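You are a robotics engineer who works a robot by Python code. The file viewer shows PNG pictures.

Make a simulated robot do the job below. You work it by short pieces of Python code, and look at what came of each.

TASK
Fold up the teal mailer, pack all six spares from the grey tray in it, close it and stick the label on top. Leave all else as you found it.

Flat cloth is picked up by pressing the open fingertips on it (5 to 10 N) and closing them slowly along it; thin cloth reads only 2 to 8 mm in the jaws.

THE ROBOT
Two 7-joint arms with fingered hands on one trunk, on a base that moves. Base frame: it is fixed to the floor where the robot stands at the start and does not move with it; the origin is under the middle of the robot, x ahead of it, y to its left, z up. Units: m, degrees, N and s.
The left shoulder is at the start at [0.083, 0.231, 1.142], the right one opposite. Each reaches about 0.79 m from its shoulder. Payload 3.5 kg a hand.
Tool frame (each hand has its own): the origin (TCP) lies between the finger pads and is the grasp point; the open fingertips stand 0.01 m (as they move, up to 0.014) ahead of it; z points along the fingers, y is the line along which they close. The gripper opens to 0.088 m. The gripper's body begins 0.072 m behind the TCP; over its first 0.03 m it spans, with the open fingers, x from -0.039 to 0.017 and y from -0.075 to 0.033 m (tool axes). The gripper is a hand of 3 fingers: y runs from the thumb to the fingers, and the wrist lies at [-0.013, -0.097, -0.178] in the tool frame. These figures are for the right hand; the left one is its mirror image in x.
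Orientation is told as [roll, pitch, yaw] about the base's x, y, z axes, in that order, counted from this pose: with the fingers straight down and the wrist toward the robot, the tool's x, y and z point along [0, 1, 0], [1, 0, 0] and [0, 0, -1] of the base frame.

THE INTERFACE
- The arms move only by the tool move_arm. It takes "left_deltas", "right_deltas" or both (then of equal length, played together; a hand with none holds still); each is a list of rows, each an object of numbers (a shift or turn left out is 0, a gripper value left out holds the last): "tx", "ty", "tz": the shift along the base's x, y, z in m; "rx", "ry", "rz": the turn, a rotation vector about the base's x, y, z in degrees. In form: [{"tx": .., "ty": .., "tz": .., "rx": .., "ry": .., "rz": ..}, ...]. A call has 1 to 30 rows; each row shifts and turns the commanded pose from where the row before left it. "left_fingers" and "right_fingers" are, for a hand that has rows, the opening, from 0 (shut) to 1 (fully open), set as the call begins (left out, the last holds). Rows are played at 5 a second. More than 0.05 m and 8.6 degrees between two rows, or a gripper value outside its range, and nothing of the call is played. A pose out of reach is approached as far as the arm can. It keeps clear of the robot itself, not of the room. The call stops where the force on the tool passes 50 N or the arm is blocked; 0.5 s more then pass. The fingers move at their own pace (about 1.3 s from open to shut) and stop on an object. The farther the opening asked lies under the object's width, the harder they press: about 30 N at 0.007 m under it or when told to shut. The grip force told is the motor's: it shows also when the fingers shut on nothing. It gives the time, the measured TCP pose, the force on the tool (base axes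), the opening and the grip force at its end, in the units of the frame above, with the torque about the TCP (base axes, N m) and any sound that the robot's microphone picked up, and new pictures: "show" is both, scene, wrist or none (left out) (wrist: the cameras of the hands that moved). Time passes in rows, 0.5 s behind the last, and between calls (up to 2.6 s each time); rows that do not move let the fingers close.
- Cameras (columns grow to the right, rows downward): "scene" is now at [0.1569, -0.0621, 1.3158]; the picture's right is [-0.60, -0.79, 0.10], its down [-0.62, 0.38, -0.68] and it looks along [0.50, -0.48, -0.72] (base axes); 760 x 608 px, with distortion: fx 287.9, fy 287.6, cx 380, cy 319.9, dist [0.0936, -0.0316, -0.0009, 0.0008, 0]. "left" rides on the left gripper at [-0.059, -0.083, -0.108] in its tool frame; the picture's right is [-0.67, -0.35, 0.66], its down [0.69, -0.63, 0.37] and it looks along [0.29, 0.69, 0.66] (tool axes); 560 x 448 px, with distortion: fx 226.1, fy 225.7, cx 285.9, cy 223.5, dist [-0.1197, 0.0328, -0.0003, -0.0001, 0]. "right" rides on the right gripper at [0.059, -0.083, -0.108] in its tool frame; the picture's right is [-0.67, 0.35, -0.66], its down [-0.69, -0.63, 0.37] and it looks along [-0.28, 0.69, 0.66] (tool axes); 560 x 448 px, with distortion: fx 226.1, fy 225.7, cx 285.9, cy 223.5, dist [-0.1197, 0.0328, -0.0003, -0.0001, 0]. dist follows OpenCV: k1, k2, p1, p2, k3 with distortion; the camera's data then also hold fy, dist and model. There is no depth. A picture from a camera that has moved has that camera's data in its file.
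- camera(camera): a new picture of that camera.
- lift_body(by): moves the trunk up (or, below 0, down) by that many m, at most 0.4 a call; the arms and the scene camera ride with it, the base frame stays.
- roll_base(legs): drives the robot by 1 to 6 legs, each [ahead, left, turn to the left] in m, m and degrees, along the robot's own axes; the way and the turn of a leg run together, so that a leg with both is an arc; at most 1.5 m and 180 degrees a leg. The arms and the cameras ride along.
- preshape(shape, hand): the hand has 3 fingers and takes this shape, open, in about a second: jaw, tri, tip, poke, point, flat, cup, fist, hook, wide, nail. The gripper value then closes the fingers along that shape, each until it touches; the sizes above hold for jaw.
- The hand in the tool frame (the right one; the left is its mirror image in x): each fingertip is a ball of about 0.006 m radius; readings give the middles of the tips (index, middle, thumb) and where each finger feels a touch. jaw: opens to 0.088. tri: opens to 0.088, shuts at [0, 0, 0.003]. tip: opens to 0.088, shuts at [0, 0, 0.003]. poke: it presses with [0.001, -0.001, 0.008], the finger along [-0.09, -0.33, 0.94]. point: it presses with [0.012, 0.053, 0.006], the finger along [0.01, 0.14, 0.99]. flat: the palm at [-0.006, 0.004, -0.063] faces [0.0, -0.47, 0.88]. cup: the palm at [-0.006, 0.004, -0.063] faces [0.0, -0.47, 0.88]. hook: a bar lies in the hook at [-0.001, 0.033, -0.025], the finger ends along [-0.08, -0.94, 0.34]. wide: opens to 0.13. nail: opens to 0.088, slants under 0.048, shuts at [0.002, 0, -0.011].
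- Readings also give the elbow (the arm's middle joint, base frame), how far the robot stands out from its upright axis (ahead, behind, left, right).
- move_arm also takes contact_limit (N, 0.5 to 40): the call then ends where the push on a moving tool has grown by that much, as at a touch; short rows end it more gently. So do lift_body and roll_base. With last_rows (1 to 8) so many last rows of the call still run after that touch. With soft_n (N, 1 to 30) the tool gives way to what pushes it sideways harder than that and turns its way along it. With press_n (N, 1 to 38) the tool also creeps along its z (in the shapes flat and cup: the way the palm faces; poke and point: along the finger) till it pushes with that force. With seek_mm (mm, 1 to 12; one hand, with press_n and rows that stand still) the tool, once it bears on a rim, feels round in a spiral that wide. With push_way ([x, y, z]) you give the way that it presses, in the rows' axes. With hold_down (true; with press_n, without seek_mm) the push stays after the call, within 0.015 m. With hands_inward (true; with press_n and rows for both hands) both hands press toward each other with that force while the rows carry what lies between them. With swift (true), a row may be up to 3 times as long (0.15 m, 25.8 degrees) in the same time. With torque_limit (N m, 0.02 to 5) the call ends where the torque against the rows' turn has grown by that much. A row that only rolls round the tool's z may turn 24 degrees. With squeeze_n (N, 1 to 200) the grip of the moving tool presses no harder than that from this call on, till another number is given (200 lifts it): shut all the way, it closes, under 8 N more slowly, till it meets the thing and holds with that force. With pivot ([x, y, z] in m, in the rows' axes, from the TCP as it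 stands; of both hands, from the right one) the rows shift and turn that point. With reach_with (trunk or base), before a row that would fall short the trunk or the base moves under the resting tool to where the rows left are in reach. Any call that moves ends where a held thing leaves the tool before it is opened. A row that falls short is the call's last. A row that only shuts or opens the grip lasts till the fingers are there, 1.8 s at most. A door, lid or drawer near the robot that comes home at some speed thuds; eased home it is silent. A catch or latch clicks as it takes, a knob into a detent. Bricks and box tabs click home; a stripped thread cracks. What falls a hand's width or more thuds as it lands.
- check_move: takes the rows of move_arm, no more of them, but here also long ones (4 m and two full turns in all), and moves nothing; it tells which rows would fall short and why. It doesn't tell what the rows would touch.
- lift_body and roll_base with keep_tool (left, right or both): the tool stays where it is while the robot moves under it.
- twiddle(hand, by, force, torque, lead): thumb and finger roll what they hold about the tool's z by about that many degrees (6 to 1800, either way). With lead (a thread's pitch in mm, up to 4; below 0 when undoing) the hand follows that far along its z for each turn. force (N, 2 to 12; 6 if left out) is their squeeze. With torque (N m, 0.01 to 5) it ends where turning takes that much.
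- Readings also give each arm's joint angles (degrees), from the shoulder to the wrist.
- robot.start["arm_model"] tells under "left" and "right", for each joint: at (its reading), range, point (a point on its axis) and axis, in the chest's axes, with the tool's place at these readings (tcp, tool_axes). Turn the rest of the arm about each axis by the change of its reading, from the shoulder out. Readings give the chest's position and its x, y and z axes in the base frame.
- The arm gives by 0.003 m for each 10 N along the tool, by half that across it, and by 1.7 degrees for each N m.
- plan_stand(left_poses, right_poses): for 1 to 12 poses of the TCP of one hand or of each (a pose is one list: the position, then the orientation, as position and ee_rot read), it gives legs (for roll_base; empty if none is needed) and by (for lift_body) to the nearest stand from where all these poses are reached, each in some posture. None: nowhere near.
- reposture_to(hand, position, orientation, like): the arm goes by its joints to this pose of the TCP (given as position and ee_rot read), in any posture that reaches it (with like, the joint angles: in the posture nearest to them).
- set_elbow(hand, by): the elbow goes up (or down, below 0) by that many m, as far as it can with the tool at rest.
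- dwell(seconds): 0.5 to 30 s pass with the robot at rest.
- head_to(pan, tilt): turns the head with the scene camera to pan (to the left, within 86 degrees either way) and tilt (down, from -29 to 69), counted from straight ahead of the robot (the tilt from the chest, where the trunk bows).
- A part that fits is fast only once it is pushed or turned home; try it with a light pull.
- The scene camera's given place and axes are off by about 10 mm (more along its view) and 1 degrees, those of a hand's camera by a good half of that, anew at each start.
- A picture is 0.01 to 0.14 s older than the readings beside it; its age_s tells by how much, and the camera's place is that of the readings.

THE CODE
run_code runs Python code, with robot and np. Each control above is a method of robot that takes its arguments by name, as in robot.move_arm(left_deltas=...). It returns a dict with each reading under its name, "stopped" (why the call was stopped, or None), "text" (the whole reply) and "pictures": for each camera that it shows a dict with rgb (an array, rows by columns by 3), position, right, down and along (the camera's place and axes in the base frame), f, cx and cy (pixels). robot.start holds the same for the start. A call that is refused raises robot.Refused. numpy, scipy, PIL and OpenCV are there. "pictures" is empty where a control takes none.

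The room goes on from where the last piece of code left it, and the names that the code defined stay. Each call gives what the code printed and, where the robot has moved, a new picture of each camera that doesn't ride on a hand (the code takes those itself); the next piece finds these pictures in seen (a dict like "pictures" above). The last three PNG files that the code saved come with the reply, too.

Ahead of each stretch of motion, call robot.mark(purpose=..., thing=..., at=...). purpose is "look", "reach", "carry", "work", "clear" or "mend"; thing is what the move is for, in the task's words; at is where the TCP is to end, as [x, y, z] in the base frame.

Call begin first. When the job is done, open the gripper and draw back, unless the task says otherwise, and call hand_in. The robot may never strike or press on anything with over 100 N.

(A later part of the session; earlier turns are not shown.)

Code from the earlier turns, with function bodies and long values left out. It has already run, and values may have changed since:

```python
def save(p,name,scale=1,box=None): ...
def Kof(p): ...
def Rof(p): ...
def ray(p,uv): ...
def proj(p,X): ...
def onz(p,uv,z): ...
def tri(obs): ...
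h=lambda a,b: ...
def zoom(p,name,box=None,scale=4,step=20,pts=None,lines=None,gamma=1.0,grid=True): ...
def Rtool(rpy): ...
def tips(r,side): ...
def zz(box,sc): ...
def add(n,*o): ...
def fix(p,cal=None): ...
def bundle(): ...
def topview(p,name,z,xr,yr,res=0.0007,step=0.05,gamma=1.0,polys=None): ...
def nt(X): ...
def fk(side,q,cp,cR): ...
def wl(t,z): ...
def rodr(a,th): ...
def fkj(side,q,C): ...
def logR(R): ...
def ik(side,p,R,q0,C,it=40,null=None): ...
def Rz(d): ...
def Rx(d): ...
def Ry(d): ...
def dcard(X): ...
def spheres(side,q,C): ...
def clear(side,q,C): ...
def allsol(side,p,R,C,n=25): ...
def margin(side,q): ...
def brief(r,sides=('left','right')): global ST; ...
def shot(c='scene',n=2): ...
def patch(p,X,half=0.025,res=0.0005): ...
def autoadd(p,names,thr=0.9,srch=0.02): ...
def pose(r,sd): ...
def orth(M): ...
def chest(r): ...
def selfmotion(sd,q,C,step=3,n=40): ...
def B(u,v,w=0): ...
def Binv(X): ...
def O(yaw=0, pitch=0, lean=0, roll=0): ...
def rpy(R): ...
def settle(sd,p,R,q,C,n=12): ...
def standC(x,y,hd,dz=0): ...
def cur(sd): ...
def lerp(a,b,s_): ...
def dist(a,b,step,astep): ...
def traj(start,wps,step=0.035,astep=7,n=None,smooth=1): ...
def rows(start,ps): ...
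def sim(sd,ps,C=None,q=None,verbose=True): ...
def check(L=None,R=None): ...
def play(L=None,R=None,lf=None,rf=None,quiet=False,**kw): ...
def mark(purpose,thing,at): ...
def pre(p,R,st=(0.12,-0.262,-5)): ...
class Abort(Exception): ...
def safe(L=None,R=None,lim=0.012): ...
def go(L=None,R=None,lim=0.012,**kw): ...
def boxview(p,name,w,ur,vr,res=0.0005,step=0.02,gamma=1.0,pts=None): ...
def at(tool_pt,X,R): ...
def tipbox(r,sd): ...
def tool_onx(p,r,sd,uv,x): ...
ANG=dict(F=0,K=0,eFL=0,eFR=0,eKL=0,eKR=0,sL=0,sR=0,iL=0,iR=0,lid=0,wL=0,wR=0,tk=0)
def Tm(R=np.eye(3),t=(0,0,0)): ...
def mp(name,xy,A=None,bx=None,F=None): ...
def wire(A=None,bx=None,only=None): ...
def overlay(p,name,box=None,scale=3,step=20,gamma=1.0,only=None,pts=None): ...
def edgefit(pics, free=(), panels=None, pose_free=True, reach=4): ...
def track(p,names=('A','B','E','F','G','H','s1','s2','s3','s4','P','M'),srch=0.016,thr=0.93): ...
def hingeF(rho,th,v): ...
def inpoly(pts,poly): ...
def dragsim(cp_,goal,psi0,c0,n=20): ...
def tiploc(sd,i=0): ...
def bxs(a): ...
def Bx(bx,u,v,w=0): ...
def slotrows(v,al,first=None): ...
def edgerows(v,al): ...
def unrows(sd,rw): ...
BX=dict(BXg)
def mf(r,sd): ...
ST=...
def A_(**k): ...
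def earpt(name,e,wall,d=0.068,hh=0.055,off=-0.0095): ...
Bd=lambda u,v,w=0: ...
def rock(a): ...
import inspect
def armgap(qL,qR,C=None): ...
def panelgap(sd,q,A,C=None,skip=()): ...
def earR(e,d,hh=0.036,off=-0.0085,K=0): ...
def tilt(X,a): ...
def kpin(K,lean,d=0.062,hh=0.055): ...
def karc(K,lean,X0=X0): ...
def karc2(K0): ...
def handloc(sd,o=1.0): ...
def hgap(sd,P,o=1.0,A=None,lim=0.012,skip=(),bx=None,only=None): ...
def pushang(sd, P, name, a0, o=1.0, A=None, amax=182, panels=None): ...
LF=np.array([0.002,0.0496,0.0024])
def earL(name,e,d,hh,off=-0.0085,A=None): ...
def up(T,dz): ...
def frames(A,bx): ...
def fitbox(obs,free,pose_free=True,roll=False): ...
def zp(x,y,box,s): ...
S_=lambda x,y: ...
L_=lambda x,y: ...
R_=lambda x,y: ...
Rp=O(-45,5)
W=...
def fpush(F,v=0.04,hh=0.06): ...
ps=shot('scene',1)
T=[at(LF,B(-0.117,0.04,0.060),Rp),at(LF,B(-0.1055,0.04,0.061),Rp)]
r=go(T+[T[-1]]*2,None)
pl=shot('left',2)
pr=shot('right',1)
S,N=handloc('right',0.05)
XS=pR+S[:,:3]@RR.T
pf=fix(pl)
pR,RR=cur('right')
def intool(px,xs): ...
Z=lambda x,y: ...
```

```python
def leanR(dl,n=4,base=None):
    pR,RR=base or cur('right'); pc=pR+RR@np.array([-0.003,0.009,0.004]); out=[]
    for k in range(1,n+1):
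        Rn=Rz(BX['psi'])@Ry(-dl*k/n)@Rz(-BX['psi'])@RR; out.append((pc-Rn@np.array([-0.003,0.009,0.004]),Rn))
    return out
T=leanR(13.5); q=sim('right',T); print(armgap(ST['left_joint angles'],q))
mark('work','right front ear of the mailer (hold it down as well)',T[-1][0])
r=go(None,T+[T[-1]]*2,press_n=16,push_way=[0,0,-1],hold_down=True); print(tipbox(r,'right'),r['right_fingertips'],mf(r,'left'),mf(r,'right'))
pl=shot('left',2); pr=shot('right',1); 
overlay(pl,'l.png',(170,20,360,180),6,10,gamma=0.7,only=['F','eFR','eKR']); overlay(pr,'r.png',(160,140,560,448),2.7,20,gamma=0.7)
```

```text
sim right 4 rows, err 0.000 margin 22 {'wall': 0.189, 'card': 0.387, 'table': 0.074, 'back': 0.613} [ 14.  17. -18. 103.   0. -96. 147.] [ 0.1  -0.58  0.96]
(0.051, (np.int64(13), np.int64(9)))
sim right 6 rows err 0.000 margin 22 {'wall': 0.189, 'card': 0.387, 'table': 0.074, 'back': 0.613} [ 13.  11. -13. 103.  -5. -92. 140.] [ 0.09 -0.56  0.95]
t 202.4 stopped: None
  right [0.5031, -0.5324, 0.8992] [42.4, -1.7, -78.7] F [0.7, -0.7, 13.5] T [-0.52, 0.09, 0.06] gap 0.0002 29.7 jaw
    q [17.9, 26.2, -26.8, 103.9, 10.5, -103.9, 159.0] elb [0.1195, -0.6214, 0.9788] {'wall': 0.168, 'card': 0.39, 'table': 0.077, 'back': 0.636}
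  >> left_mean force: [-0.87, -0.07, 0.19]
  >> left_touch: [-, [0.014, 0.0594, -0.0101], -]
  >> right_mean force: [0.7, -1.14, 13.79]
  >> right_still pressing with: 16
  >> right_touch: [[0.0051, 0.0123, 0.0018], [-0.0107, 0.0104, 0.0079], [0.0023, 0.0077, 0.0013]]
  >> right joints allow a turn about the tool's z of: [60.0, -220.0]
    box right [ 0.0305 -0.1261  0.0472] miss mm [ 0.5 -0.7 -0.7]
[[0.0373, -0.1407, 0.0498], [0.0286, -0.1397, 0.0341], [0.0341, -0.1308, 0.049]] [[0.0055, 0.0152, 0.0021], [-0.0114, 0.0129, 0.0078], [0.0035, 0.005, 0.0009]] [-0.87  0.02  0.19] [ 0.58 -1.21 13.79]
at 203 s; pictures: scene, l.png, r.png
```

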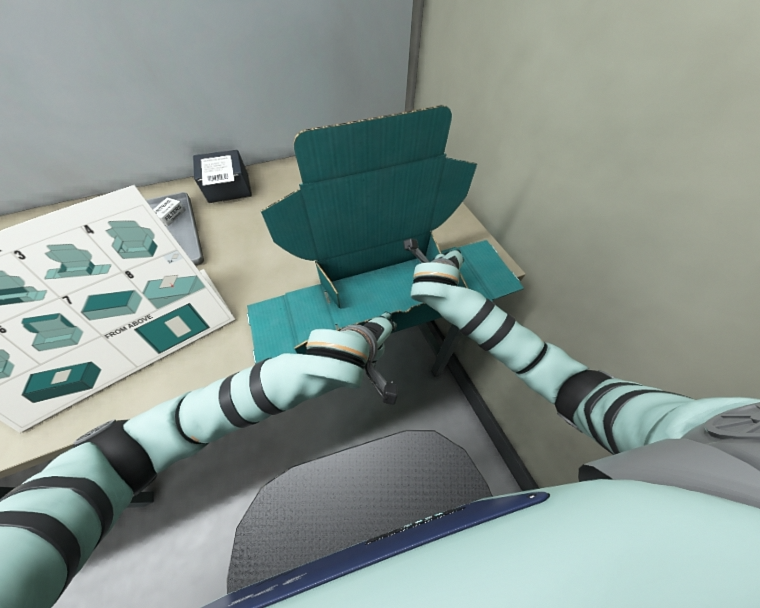

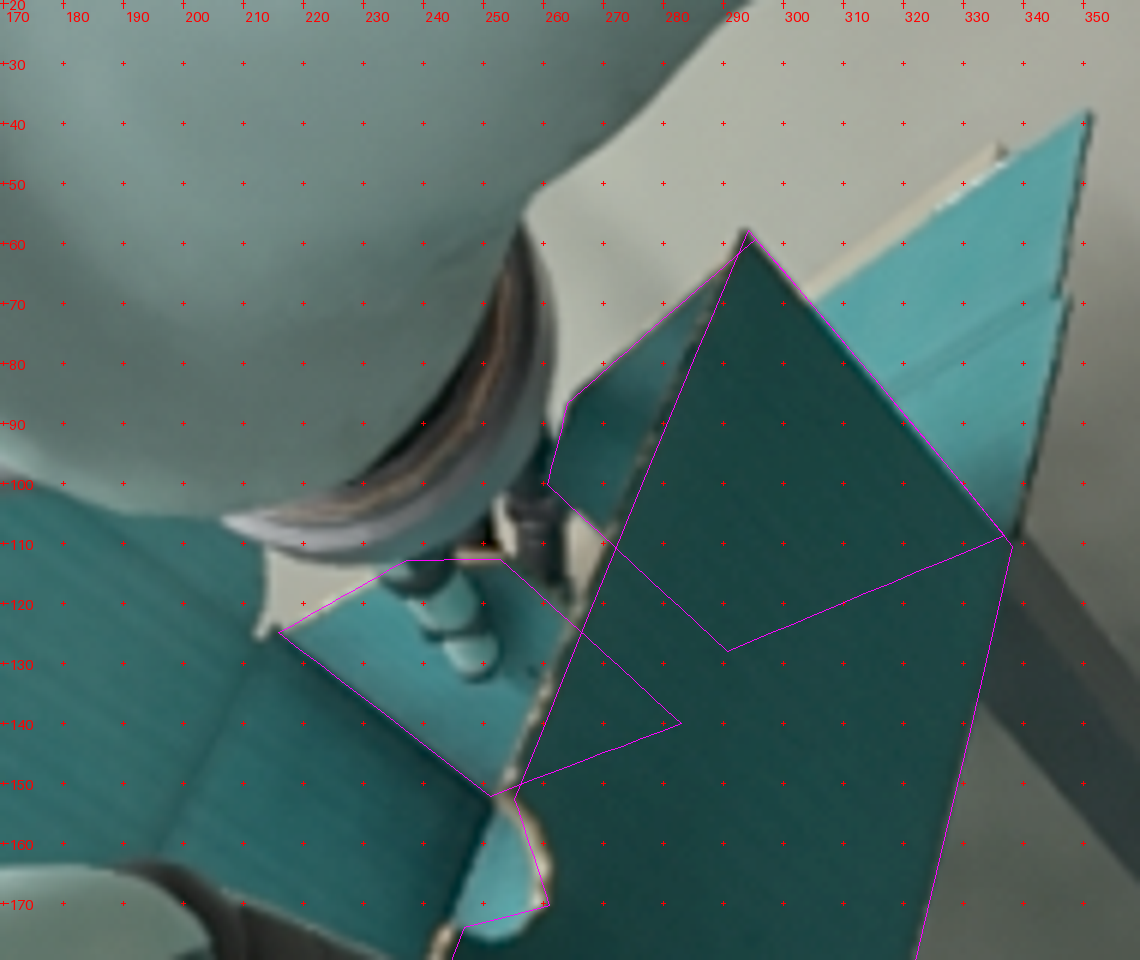

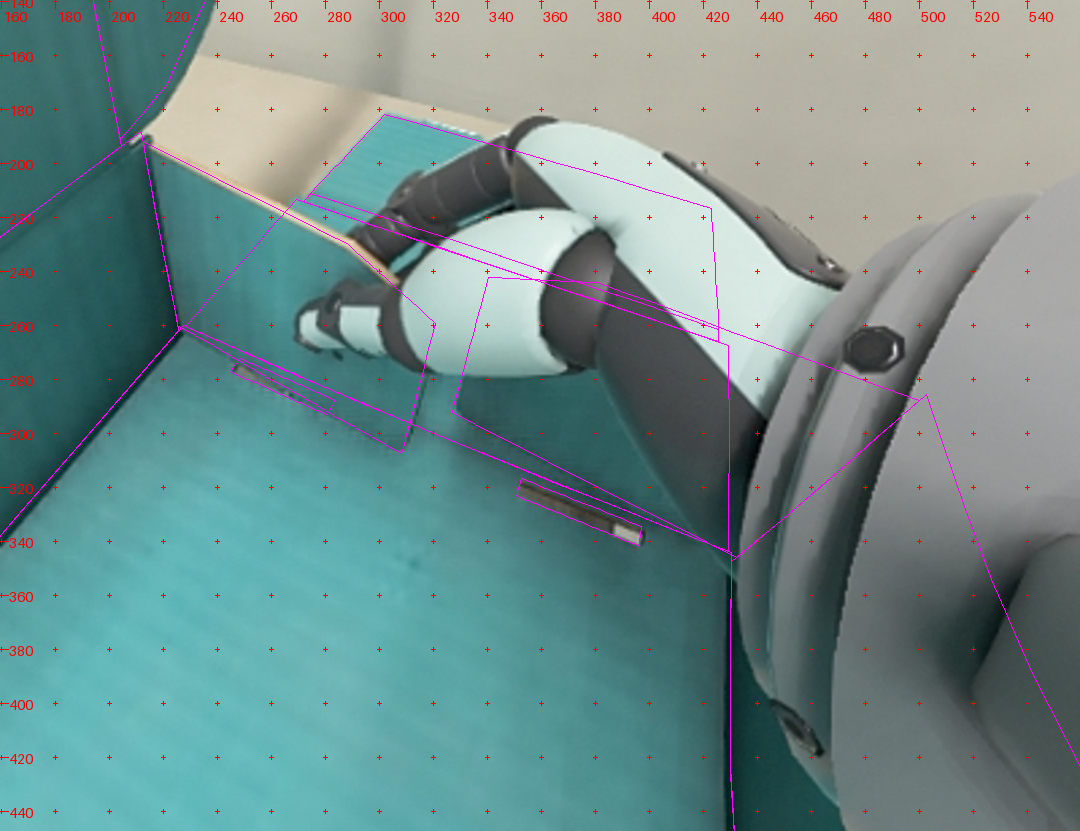

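```python
T=leanR(4,n=2)
r=go(None,T+[T[-1]]*4,press_n=21,push_way=[0,0,-1],hold_down=True); print(tipbox(r,'right'),r['right_fingertips'],mf(r,'left'),mf(r,'right'))
pl=shot('left',2); pr=shot('right',1); 
overlay(pl,'l.png',(170,20,360,180),6,10,gamma=0.7,only=['F','eFR','eKR']); overlay(pr,'r.png',(160,140,560,448),2.7,20,gamma=0.7)
```

```text
sim right 6 rows err 0.000 margin 15 {'wall': 0.176, 'card': 0.391, 'table': 0.07, 'back': 0.638} [ 11.  12. -14. 103.  -9. -88. 141.] [ 0.08 -0.56  0.95]
t 206.9 stopped: None
  right [0.5008, -0.5324, 0.8961] [46.9, -2.3, -78.8] F [0.6, -1.4, 19.1] T [-0.62, 0.02, 0.07] gap 0.0002 30.4 jaw
    q [16.4, 27.3, -28.7, 103.7, 5.1, -99.3, 162.3] elb [0.1122, -0.6275, 0.9788] {'wall': 0.163, 'card': 0.39, 'table': 0.07, 'back': 0.647}
  >> left_mean force: [-0.55, -0.38, 0.13]
  >> right_mean force: [-0.03, -0.69, 17.48]
  >> right_still pressing with: 21
  >> right_touch: [[0.0049, 0.0125, 0.0022], [-0.0107, 0.0099, 0.0089], [0.0054, 0.009, 0.0007]]
  >> right joints allow a turn about the tool's z of: [60.0, -230.0]
    box right [ 0.0282 -0.1259  0.0441] miss mm [-2.  0. -3.]
[[0.0348, -0.1404, 0.0473], [0.0273, -0.1382, 0.0306], [0.0335, -0.1303, 0.0476]] [[0.0055, 0.0152, 0.0021], [-0.0116, 0.0116, 0.0081], [0.0058, 0.005, 0.0013]] [-0.59 -0.32  0.13] [-0.1  -0.68 17.48]
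at 207 s; pictures: scene, l.png, r.png
```

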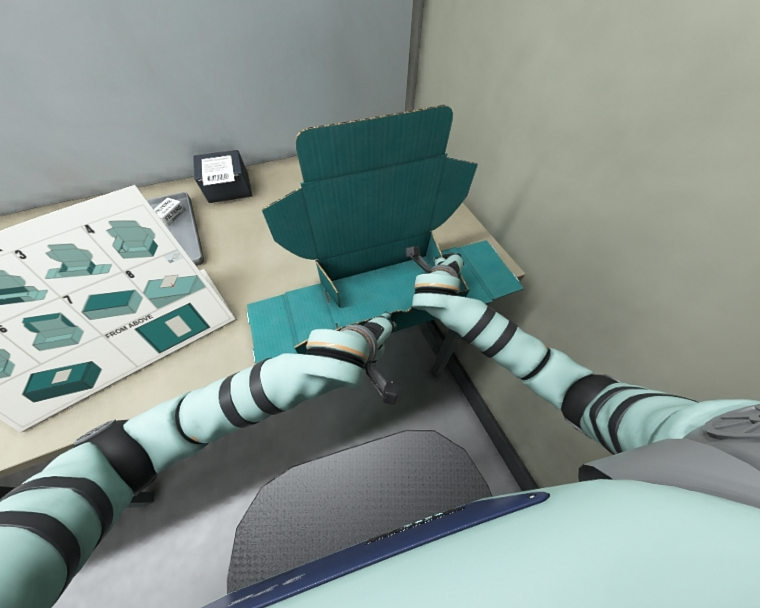

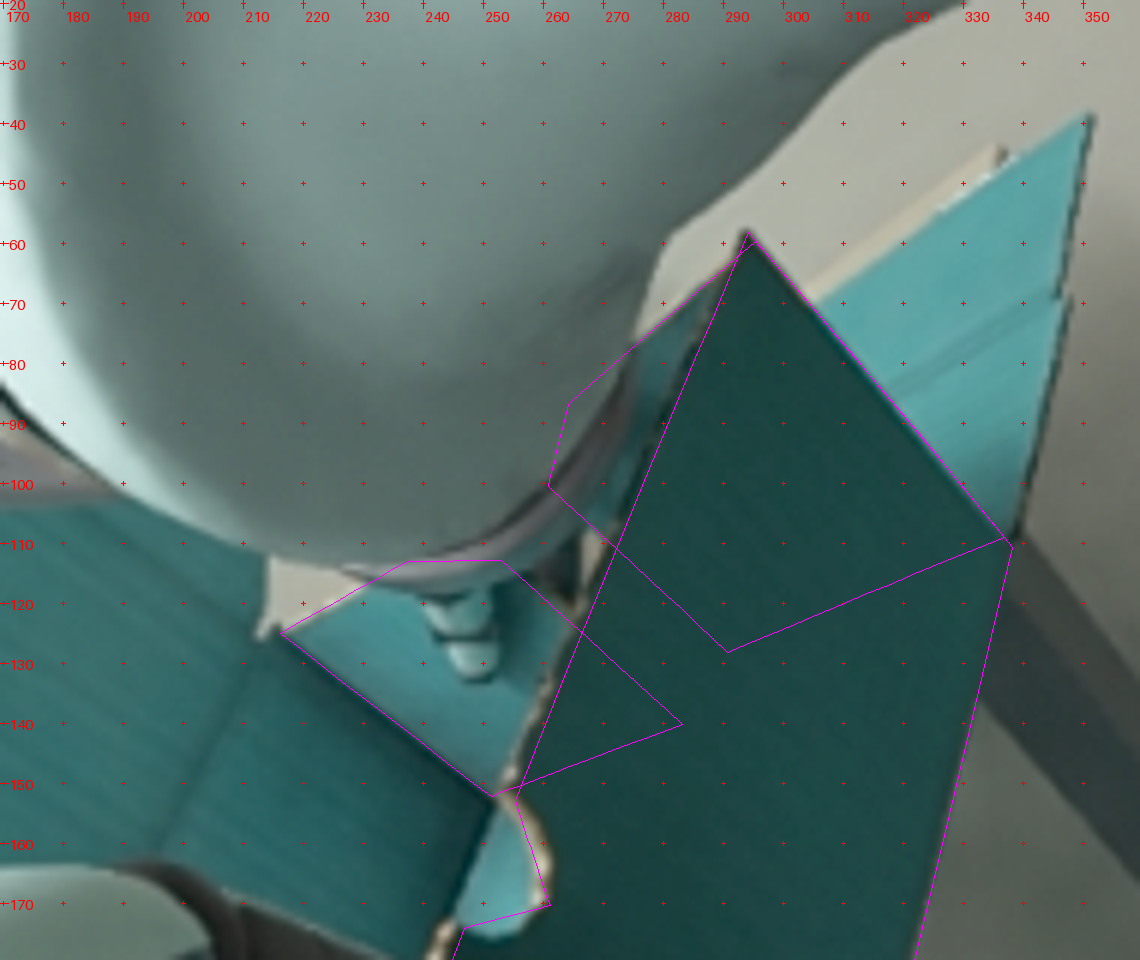

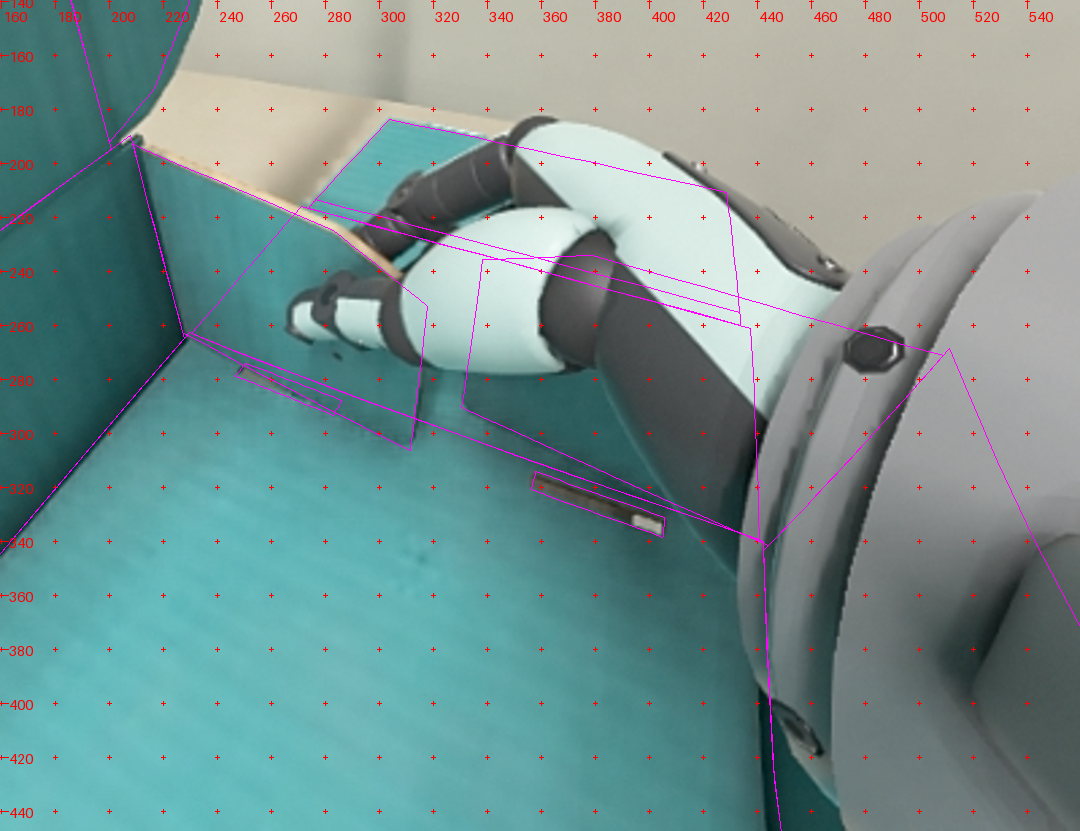

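```python
ANG['F']=91.5
WF=[at(LF,earL('eFL',e,d,0.056,off),O(y,p)) for e,d,off,y,p in ((-4,0.066,-0.0135,-42,-4),(20,0.066,-0.0135,-42,-6),(45,0.064,-0.0135,-42,-8),(70,0.062,-0.0135,-42,-10),(95,0.061,-0.0135,-42,-12),(120,0.062,-0.0135,-42,-13),(143,0.064,-0.0135,-42,-14),(162,0.066,-0.0135,-42,-14))]
a=0;q=ST['left_joint angles']
for P in WF:
    a=pushang('left',P,'eFL',a); q=sim('left',[P],q=q,verbose=False); print(a,Binv(P[0]+P[1]@LF).round(3),hgap('left',P,A=A_(eFL=a),lim=0.02),armgap(q,ST['right_joint angles']),round(margin('left',q)),round(clear('left',q,chest(ST))['card'],3),q.round(0))
```

```text
0.0 [-0.109  0.205  0.056] {'eFL': (4.3, 'middle15')} (0.194, (np.int64(13), np.int64(9))) 11 0.221 [ 33.  42. -57. 133.  56. -96.  71.]
19.0 [-0.081  0.206  0.056] {'eFL': (0.6, 'middle15')} (0.193, (np.int64(13), np.int64(9))) 16 0.213 [ 38.  43. -56. 128.  61. -93.  69.]
19.0 [-0.055  0.195  0.055] {'eFL': (2.4, 'index25')} (0.181, (np.int64(13), np.int64(9))) 23 0.204 [ 44.  41. -58. 121.  66. -92.  68.]
19.0 [-0.037  0.174  0.055] {} (0.163, (np.int64(13), np.int64(9))) 30 0.198 [ 50.  37. -60. 114.  69. -92.  68.]
19.0 [-0.029  0.148  0.054] {} (0.139, (np.int64(13), np.int64(9))) 36 0.195 [ 55.  33. -63. 108.  72. -92.  69.]
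19.0 [-0.031  0.12   0.054] {'eFL': (13.7, 'thumb15')} (0.112, (np.int64(13), np.int64(9))) 40 0.196 [ 59.  29. -66. 104.  73. -92.  72.]
19.0 [-0.042  0.097  0.055] {'F': (15.3, 'thumb20'), 'eFL': (15.6, 'thumb15')} (0.085, (np.int64(13), np.int64(9))) 42 0.199 [ 62.  25. -68. 102.  74. -93.  76.]
19.0 [-0.058  0.081  0.055] {'F': (18.6, 'index25')} (0.065, (np.int64(13), np.int64(9))) 41 0.202 [ 63.  23. -71. 103.  74. -94.  80.]
at 207 s; pictures: none, as the robot has not moved
```

```python
Tf=traj(WF[0],WF[1:],step=0.004,smooth=0); a=0
for i,P in enumerate(Tf):
    a=pushang('left',P,'eFL',a)
    if i%8==0 or i==len(Tf)-1: print(a,Binv(P[0]+P[1]@LF).round(3),hgap('left',P,A=A_(eFL=a),lim=0.015))
W=[at(LF,B(-0.120,0.075,0.060),O(-44,3)),at(LF,B(-0.120,0.17,0.057),O(-42,-2)),WF[0]]
T=traj(cur('left'),W,step=0.036)
mark('reach','left front ear of the mailer',T[-1][0])
r=go(T,None); brief(r,['right']); print(tipbox(r,'left'),tipbox(r,'right'))
pl=shot('left',1); ps=shot('scene',1); overlay(pl,'l.png',None,2,40,gamma=0.7);  overlay(ps,'s.png',(200,160,560,440),3,20,gamma=0.8)
```

```text
0.0 [-0.105  0.205  0.056] {'eFL': (0.4, 'middle15')}
25.0 [-0.075  0.203  0.056] {'eFL': (1.1, 'middle15')}
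52.0 [-0.049  0.187  0.055] {'eFL': (0.5, 'index20')}
86.0 [-0.033  0.161  0.054] {'eFL': (0.9, 'index20')}
117.0 [-0.03   0.131  0.054] {'eFL': (0.5, 'index20')}
145.0 [-0.04   0.101  0.055] {'eFL': (1.1, 'index20')}
166.0 [-0.058  0.081  0.055] {'eFL': (0.8, 'index20')}
sim left 5 rows err 0.000 margin 11 {'wall': 0.477, 'card': 0.215, 'table': 0.131, 'back': 0.744} [ 34.  42. -57. 133.  56. -95.  72.] [0.16 0.14 1.05]
t 209.1 stopped: None
  left [0.2891, -0.1904, 0.9144] [-0.1, 3.8, -35.8] F [0.5, 0.1, -0.5] T [-0.04, 0.03, -0.02] gap 0.0799 0.1 jaw
    q [33.6, 42.4, -56.9, 133.9, 56.2, -95.8, 72.3] elb [0.1582, 0.1402, 1.0443] {'wall': 0.601, 'card': 0.219, 'table': 0.133, 'back': 0.745}
  >> right_still pressing with: 21
  >> right_touch: [[0.0054, 0.012, 0.0012], [-0.0118, 0.0101, 0.0087], [0.0055, 0.0099, 0.001]]
  >> left joints allow a turn about the tool's z of: [300.0, -70.0]
    box left [-0.1471  0.2361  0.0624] miss mm [0.  0.  0.1]
t 209.1 stopped: None
  right [0.5001, -0.5325, 0.8952] [46.7, -2.5, -78.7] F [-1.9, -1.3, 21.1] T [-0.6, 0.09, 0.08] gap 0.0002 29.8 jaw
    q [16.3, 27.4, -28.8, 103.6, 5.1, -99.1, 162.2] elb [0.114, -0.627, 0.9773] {'wall': 0.164, 'card': 0.389, 'table': 0.067, 'back': 0.647}
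  >> right_still pressing with: 21
  >> right_touch: [[0.0054, 0.012, 0.0012], [-0.0118, 0.0101, 0.0087], [0.0055, 0.0099, 0.001]]
  >> left joints allow a turn about the tool's z of: [300.0, -70.0]
[[-0.1125, 0.1991, 0.0571], [-0.1043, 0.2095, 0.0548], [-0.1849, 0.2692, 0.0646]] [[0.0342, -0.1404, 0.0464], [0.0273, -0.1395, 0.0309], [0.0328, -0.1313, 0.048]]
at 209 s; pictures: scene, l.png, s.png
```

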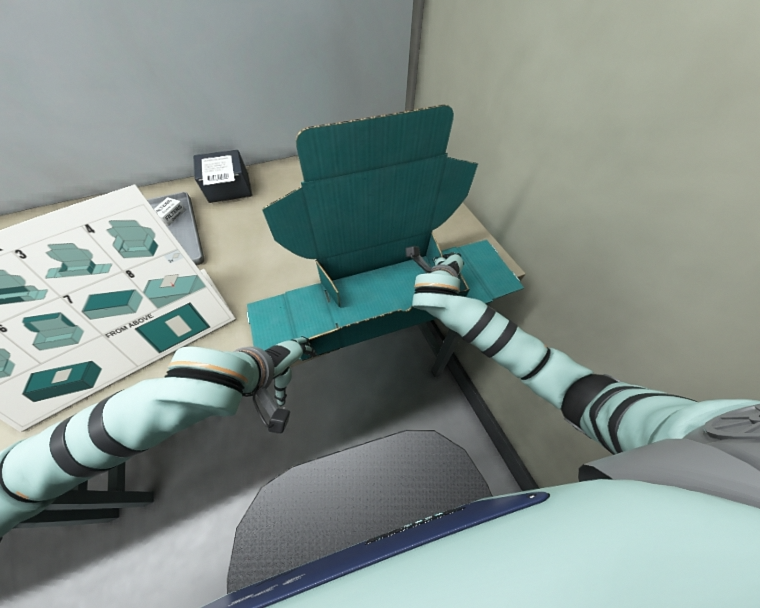

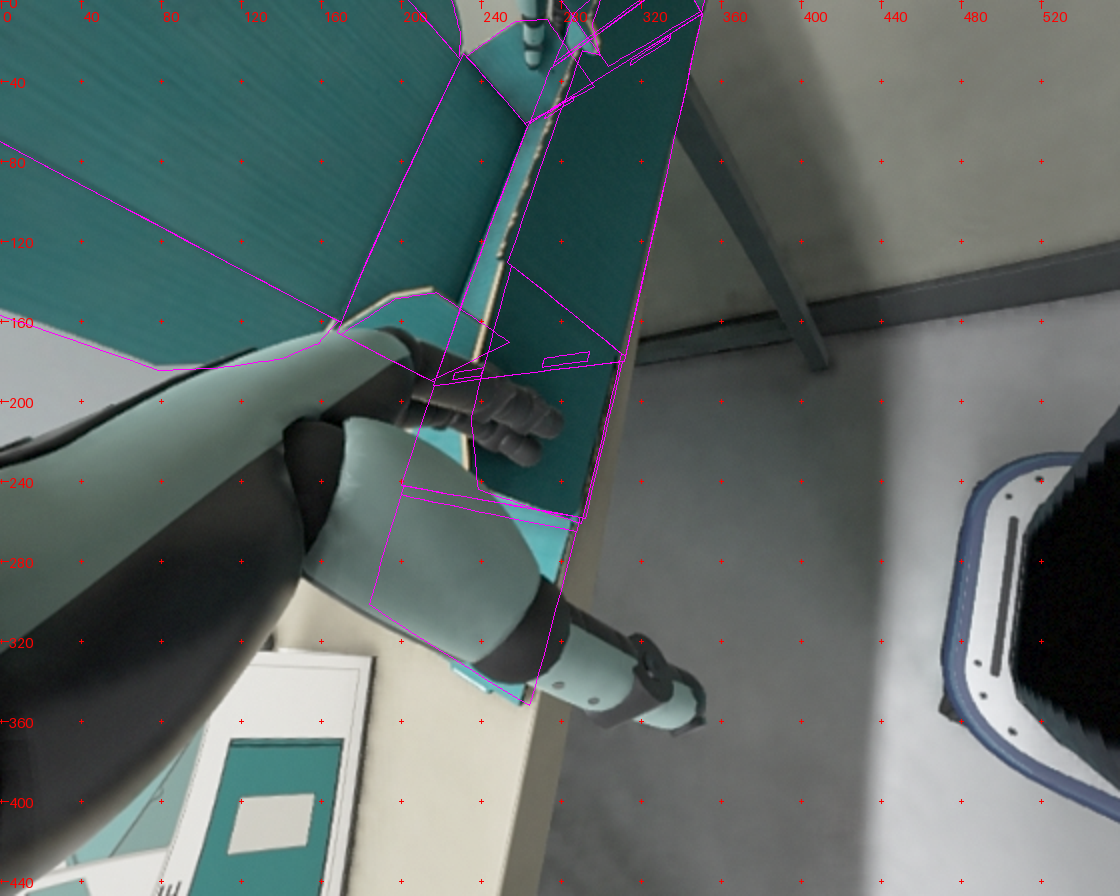

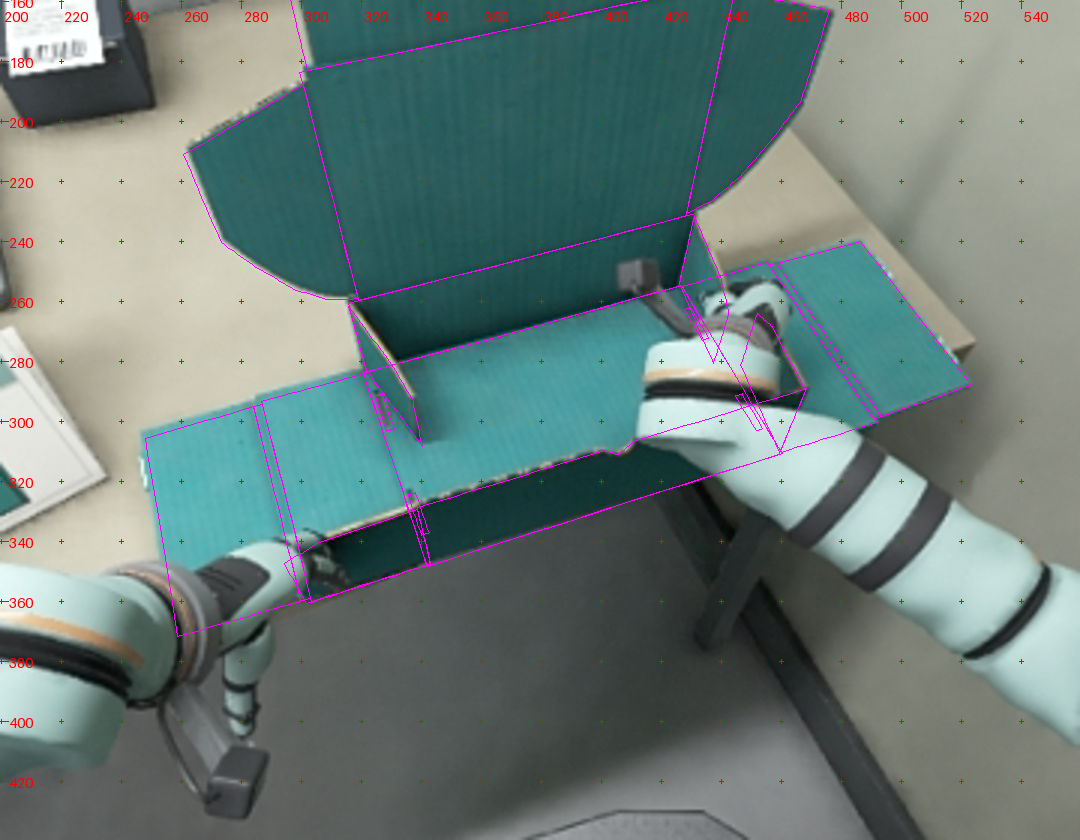

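```python
WF[-1]=at(LF,earL('eFL',155,0.066,0.056,-0.0135),O(-42,-14))
T=traj(cur('left'),WF[1:5],step=0.024,smooth=0)
mark('work','left front ear of the mailer (fold it in)',WF[-1][0])
r=go(T,None); print(tipbox(r,'left'))
if r['stopped'] or np.linalg.norm(r['left_force'])>4: raise Abort('force')
T=traj(cur('left'),WF[5:],step=0.022,smooth=0)
r=go(T+[T[-1]],None); brief(r,['right']); print(tipbox(r,'left'),tipbox(r,'right'))
ANG['eFL']=160
pl=shot('left',1); ps=shot('scene',1); overlay(pl,'l.png',None,2,40,gamma=0.7);  overlay(ps,'s.png',(240,220,480,400),4.5,20,gamma=0.8)
```

```text
sim left 5 rows err 0.000 margin 15 {'wall': 0.53, 'card': 0.194, 'table': 0.114, 'back': 0.659} [ 56.  33. -64. 109.  72. -92.  70.] [0.25 0.08 1.1 ]
t 211.1 stopped: None
  left [0.3753, -0.2417, 0.9195] [-0.1, 12.0, -36.1] F [0.9, 0.8, 0.6] T [0.01, -0.01, 0.05] gap 0.0805 0.0 jaw
    q [50.2, 30.0, -57.2, 108.6, 71.7, -97.9, 67.6] elb [0.2407, 0.0669, 1.0749] {'wall': 0.53, 'card': 0.196, 'table': 0.117, 'back': 0.661}
  >> left_touch: [[-0.0076, 0.0551, -0.001], -, -]
  >> right_still pressing with: 21
  >> right_touch: [[0.0053, 0.0115, 0.0023], [-0.011, 0.0092, 0.0095], [0.0052, 0.0092, 0.0004]]
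  >> left joints allow a turn about the tool's z of: [140.0, -60.0]
    box left [-0.0666  0.1762  0.0675] miss mm [-0.3 -2.3  0.5]
[[-0.0332, 0.1399, 0.055], [-0.0239, 0.1513, 0.0541], [-0.1037, 0.2089, 0.0769]]
sim left 5 rows err 0.000 margin 39 {'wall': 0.467, 'card': 0.196, 'table': 0.116, 'back': 0.661} [ 64.  23. -70. 102.  74. -93.  78.] [0.28 0.02 1.12]
t 212.6 stopped: None
  left [0.3599, -0.3036, 0.9213] [0.1, 13.9, -36.2] F [0.4, 0.4, 0.8] T [0.05, -0.03, 0.02] gap 0.0794 0.0 jaw
    q [55.1, 19.8, -61.2, 102.5, 72.5, -102.7, 75.1] elb [0.2575, 0.0103, 1.0751] {'wall': 0.469, 'card': 0.202, 'table': 0.122, 'back': 0.684}
  >> left_touch: [[-0.0107, 0.0452, -0.0106], -, -]
  >> right_still pressing with: 21
  >> right_touch: [[0.005, 0.0117, 0.0014], [-0.0105, 0.01, 0.0089], [0.0059, 0.0089, 0.0013]]
  >> left joints allow a turn about the tool's z of: [130.0, -60.0]
    box left [-0.0883  0.1162  0.0693] miss mm [-0.8  0.2  0. ]
t 212.6 stopped: None
  right [0.5014, -0.5325, 0.8946] [46.9, -2.4, -78.9] F [-1.5, -2.4, 21.5] T [-0.58, -0.01, 0.09] gap 0.0002 29.9 jaw
    q [16.3, 27.4, -28.8, 103.6, 4.9, -99.0, 162.3] elb [0.117, -0.6287, 0.9776] {'wall': 0.164, 'card': 0.39, 'table': 0.068, 'back': 0.647}
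  >> left_touch: [[-0.0107, 0.0452, -0.0106], -, -]
  >> right_still pressing with: 21
  >> right_touch: [[0.005, 0.0117, 0.0014], [-0.0105, 0.01, 0.0089], [0.0059, 0.0089, 0.0013]]
  >> left joints allow a turn about the tool's z of: [130.0, -60.0]
[[-0.0573, 0.0808, 0.0561], [-0.046, 0.0916, 0.0544], [-0.1251, 0.1488, 0.0803]] [[0.0354, -0.1406, 0.0458], [0.0288, -0.1391, 0.0297], [0.0349, -0.131, 0.0471]]
at 213 s; pictures: scene, l.png, s.png
```

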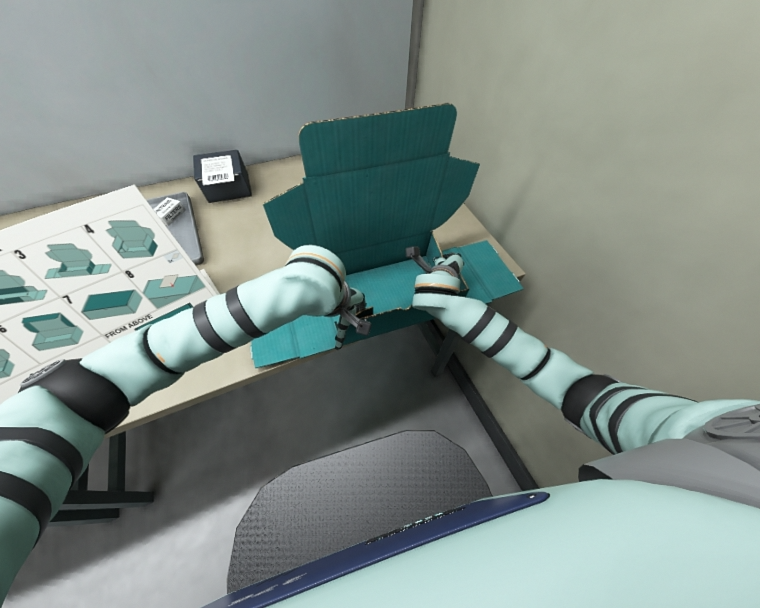

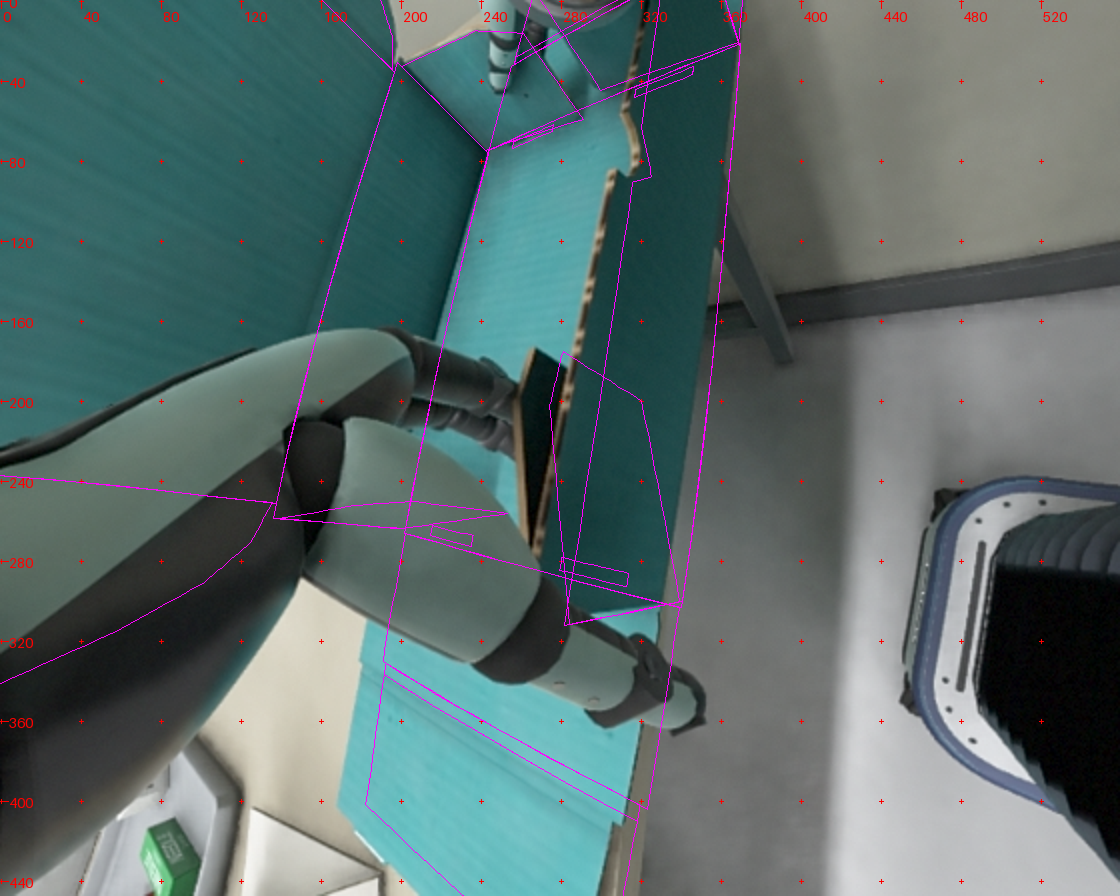

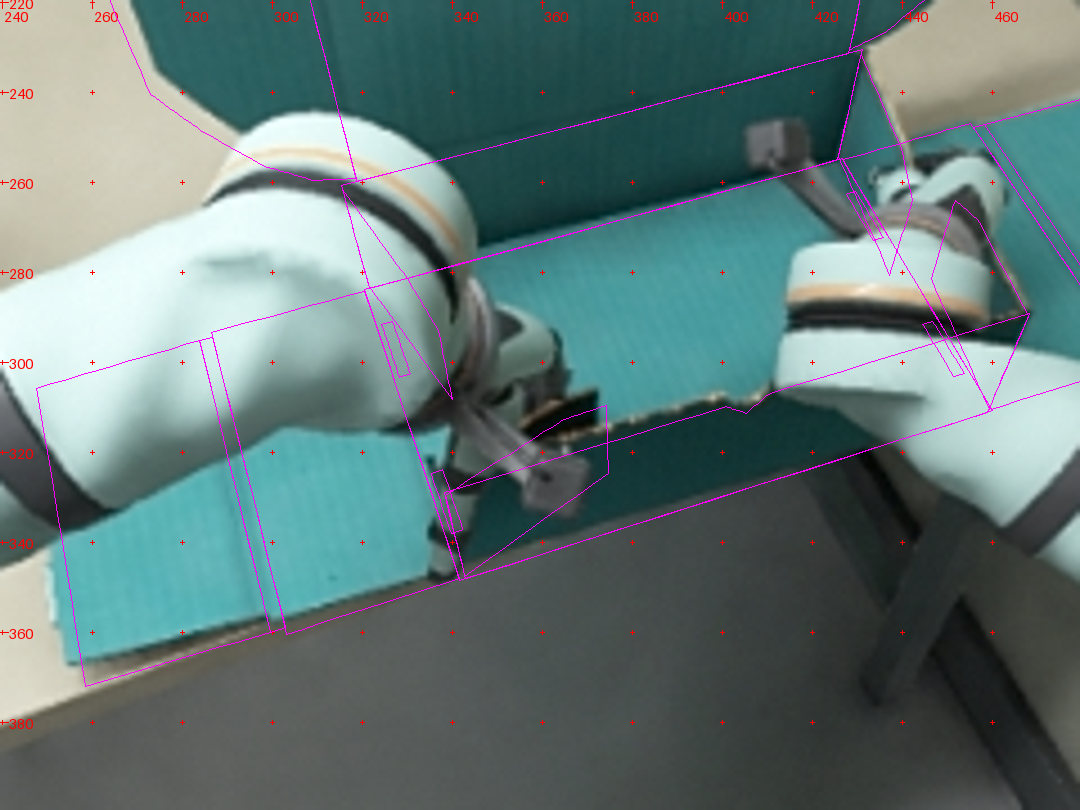

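```python
L_=lambda x,y: zp(x,y,(0,0),2); S_=lambda x,y: zp(x,y,(240,220),4.5)
obs=[(ps,'iL',(0.082,0.0853),S_(66,663)),(ps,'F',(0.0815,0.1397),S_(1028,314)),(ps,'eFL',(0.0885,0.064),S_(597,391)),(ps,'wL',(0.074,-0.146),(265,206)),(ps,'wR',(0.074,0.146),(479,163.5)),
(pl,'eFL',(0.0885,0.064),L_(533,349)),(pl,'iL',(0.082,-0.0853),L_(337,808)),(pl,'sL',(0.0825,-0.0915),L_(359,660)),(pl,'sL',(0.0825,0.0915),L_(622,824)),(pl,'F',(0.0815,-0.0105),L_(612,171)),(pl,'F',(0,0.1397),L_(739,43)),(pl,'K',(0.0825,-0.1397),L_(402,60))]
fitbox(obs,['eFL','F','K'],roll=True)
overlay(pl,'l.png',None,2,40,gamma=0.7);  overlay(ps,'s.png',(200,80,560,400),3,20,gamma=0.8)
```

```text
{'eFL': 157.1, 'F': 93.1, 'K': 92.1} {'c': array([ 0.4618, -0.4092,  0.852 ]), 'psi': np.float64(5.2165), 'roll': np.float64(2.0129)} nt [ 0.388 -0.48   0.852] res [0.3 1.2 1.6 2.7 2.2 0.2 0.7 1.1 1.  0.4 3.6 1.4]
at 213 s; pictures: l.png, s.png
```

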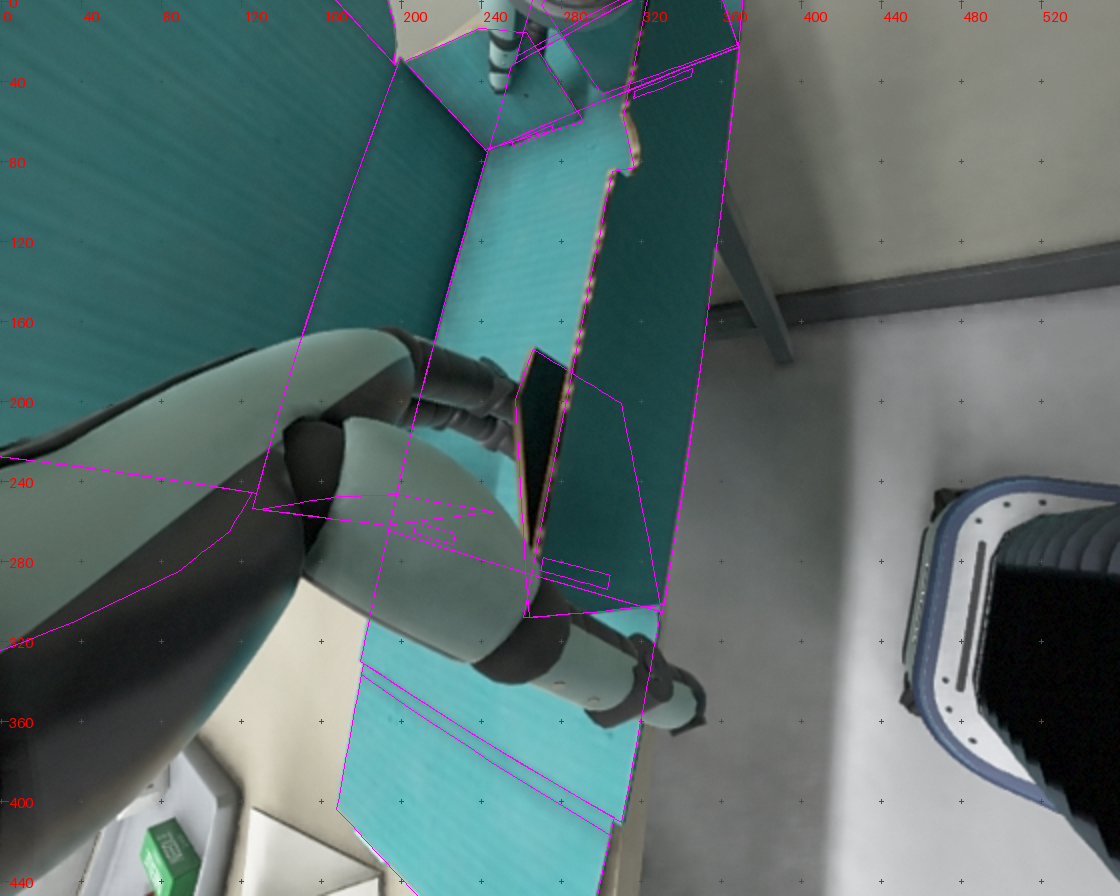

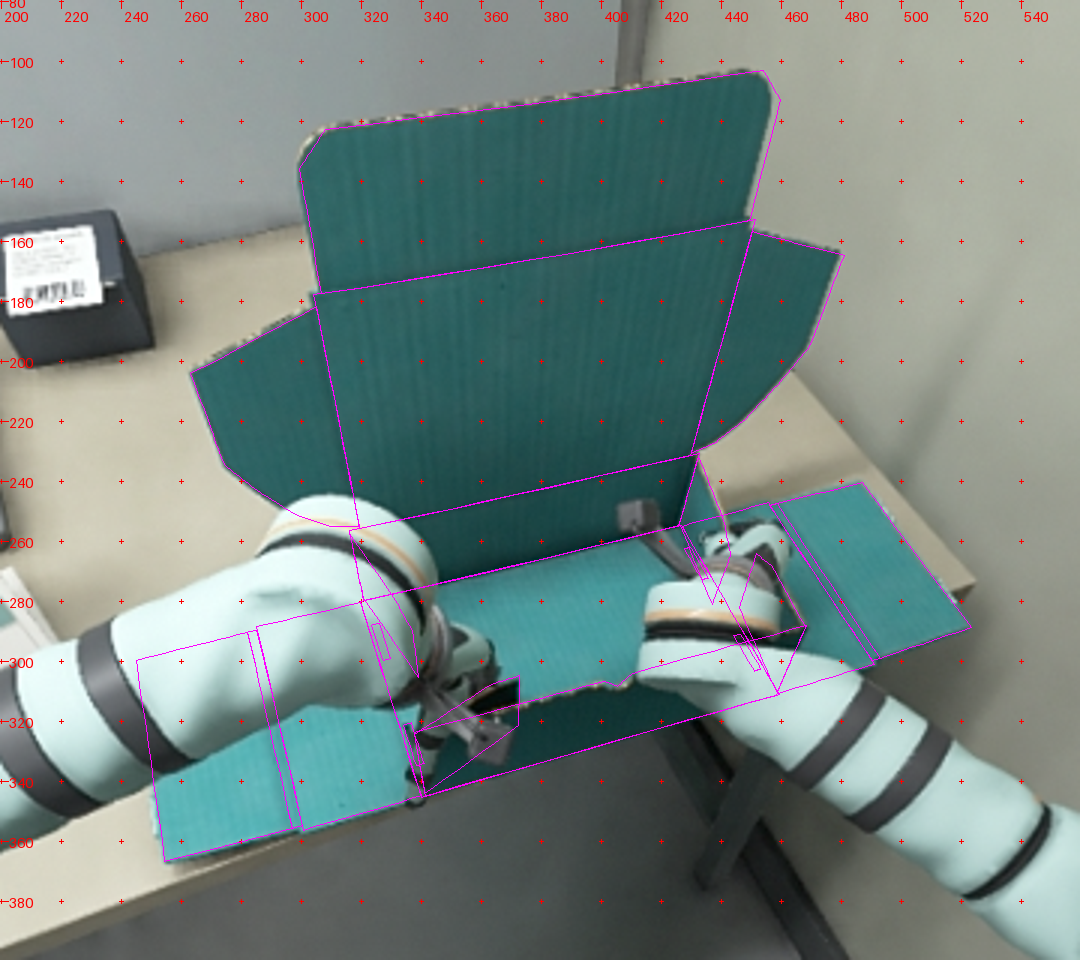

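```python
def Br(u,v,w): return mp('base',np.array([[u,v,w]]))[0]
Rn=cur('left')[1]; c0=cur('left')
x=Binv(c0[0]+c0[1]@LF)
W=[at(LF,B(x[0]-0.006,x[1]-0.002,x[2]),Rn)]
W2_=[at(LF,earL('eFL',e,d,hh,-0.0135),O(-42,p)) for e,d,hh,p in ((135,0.064,0.054,-14),(112,0.061,0.062,-13),(100,0.061,0.088,-12))]+[at(LF,Br(0.012,0.10,0.092),O(-42,-10)),at(LF,Br(0.022,0.098,0.058),O(-42,-10))]
T=W+traj(W[0],W2_,step=0.026)
ANG['eFL']=90
for P in T: print(Binv(P[0]+P[1]@LF).round(3),hgap('left',P,lim=0.012))
for v in (0.11,0.115,0.12,0.125):
    P=at(LF,Br(0.022,v,0.058),O(-42,-10)); 
    for e in range(106,70,-1):
        if not hgap('left',P,A=A_(eKL=e),lim=0,only=['eKL']): break
    print(v,e,hgap('left',P,A=A_(eKL=e),lim=0.012))
```

```text
[-0.061  0.082  0.055] {}
[-0.042  0.097  0.058] {}
[-0.031  0.117  0.065] {'eFL': (6.5, 'middle20')}
[-0.027  0.133  0.081] {'eFL': (-7.0, 'middle0')}
[-0.015  0.128  0.096] {}
[0.001 0.11  0.099] {}
[0.015 0.096 0.09 ] {}
[0.022 0.096 0.066] {'eFL': (11.9, 'thumb10'), 'eKL': (10.3, 'middle20')}
0.11 103 {'eKL': (0.5, 'middle15')}
0.115 99 {'eKL': (0.2, 'middle20')}
0.12 94 {'eKL': (0.7, 'middle20')}
0.125 90 {'eKL': (0.1, 'middle20')}
at 213 s; pictures: none, as the robot has not moved
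```

```python
mark('work','left ears of the mailer (set them square)',at(LF,Br(0.022,0.127,0.058),O(-42,-10))[0])
T=T+[at(LF,Br(0.022,0.112,0.058),O(-42,-10)),at(LF,Br(0.022,0.127,0.058),O(-42,-10))]
r=go(T+[T[-1]],None); brief(r,['right']); print(tipbox(r,'left'),tipbox(r,'right'))
ANG['eKL']=89
pl=shot('left',1); ps=shot('scene',1); overlay(pl,'l.png',None,2,40,gamma=0.7);  overlay(ps,'s.png',(200,80,560,400),3,20,gamma=0.8)
```

```text
sim left 11 rows err 0.000 margin 37 {'wall': 0.466, 'card': 0.197, 'table': 0.122, 'back': 0.608} [ 62.  30. -65.  96.  74. -83.  61.] [0.27 0.06 1.12]
t 215.9 stopped: None
  left [0.4338, -0.2541, 0.93] [0.0, 10.2, -37.1] F [0.0, -3.7, -1.2] T [-0.04, 0.04, -0.2] gap 0.0815 0.1 jaw
    q [55.1, 26.4, -54.9, 96.3, 72.1, -91.7, 57.5] elb [0.2573, 0.0446, 1.0876] {'wall': 0.509, 'card': 0.196, 'table': 0.128, 'back': 0.609}
  >> left_touch: [-, [0.0115, 0.0495, 0.0031], -]
  >> right_still pressing with: 21
  >> right_touch: [[0.005, 0.0127, 0.002], [-0.0109, 0.0101, 0.0086], [0.0064, 0.0086, 0.0008]]
  >> left joints allow a turn about the tool's z of: [110.0, -80.0]
    box left [-0.0137  0.157   0.078 ] miss mm [ 1.5  1.5 -0.4]
t 215.9 stopped: None
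  right [0.5014, -0.5322, 0.8944] [46.9, -2.4, -78.8] F [-1.6, -0.6, 20.4] T [-0.6, -0.01, 0.1] gap 0.0002 30.3 jaw
    q [16.3, 27.3, -28.8, 103.5, 4.9, -99.0, 162.3] elb [0.1142, -0.6296, 0.9785] {'wall': 0.164, 'card': 0.39, 'table': 0.068, 'back': 0.647}
  >> left_touch: [-, [0.0115, 0.0495, 0.0031], -]
  >> right_still pressing with: 21
  >> right_touch: [[0.005, 0.0127, 0.002], [-0.0109, 0.0101, 0.0086], [0.0064, 0.0086, 0.0008]]
  >> left joints allow a turn about the tool's z of: [110.0, -80.0]
[[0.0159, 0.1232, 0.0667], [0.0288, 0.1288, 0.0659], [-0.0508, 0.1901, 0.0858]] [[0.0351, -0.1405, 0.0456], [0.0286, -0.1391, 0.0295], [0.0345, -0.131, 0.0469]]
at 216 s; pictures: scene, l.png, s.png
```

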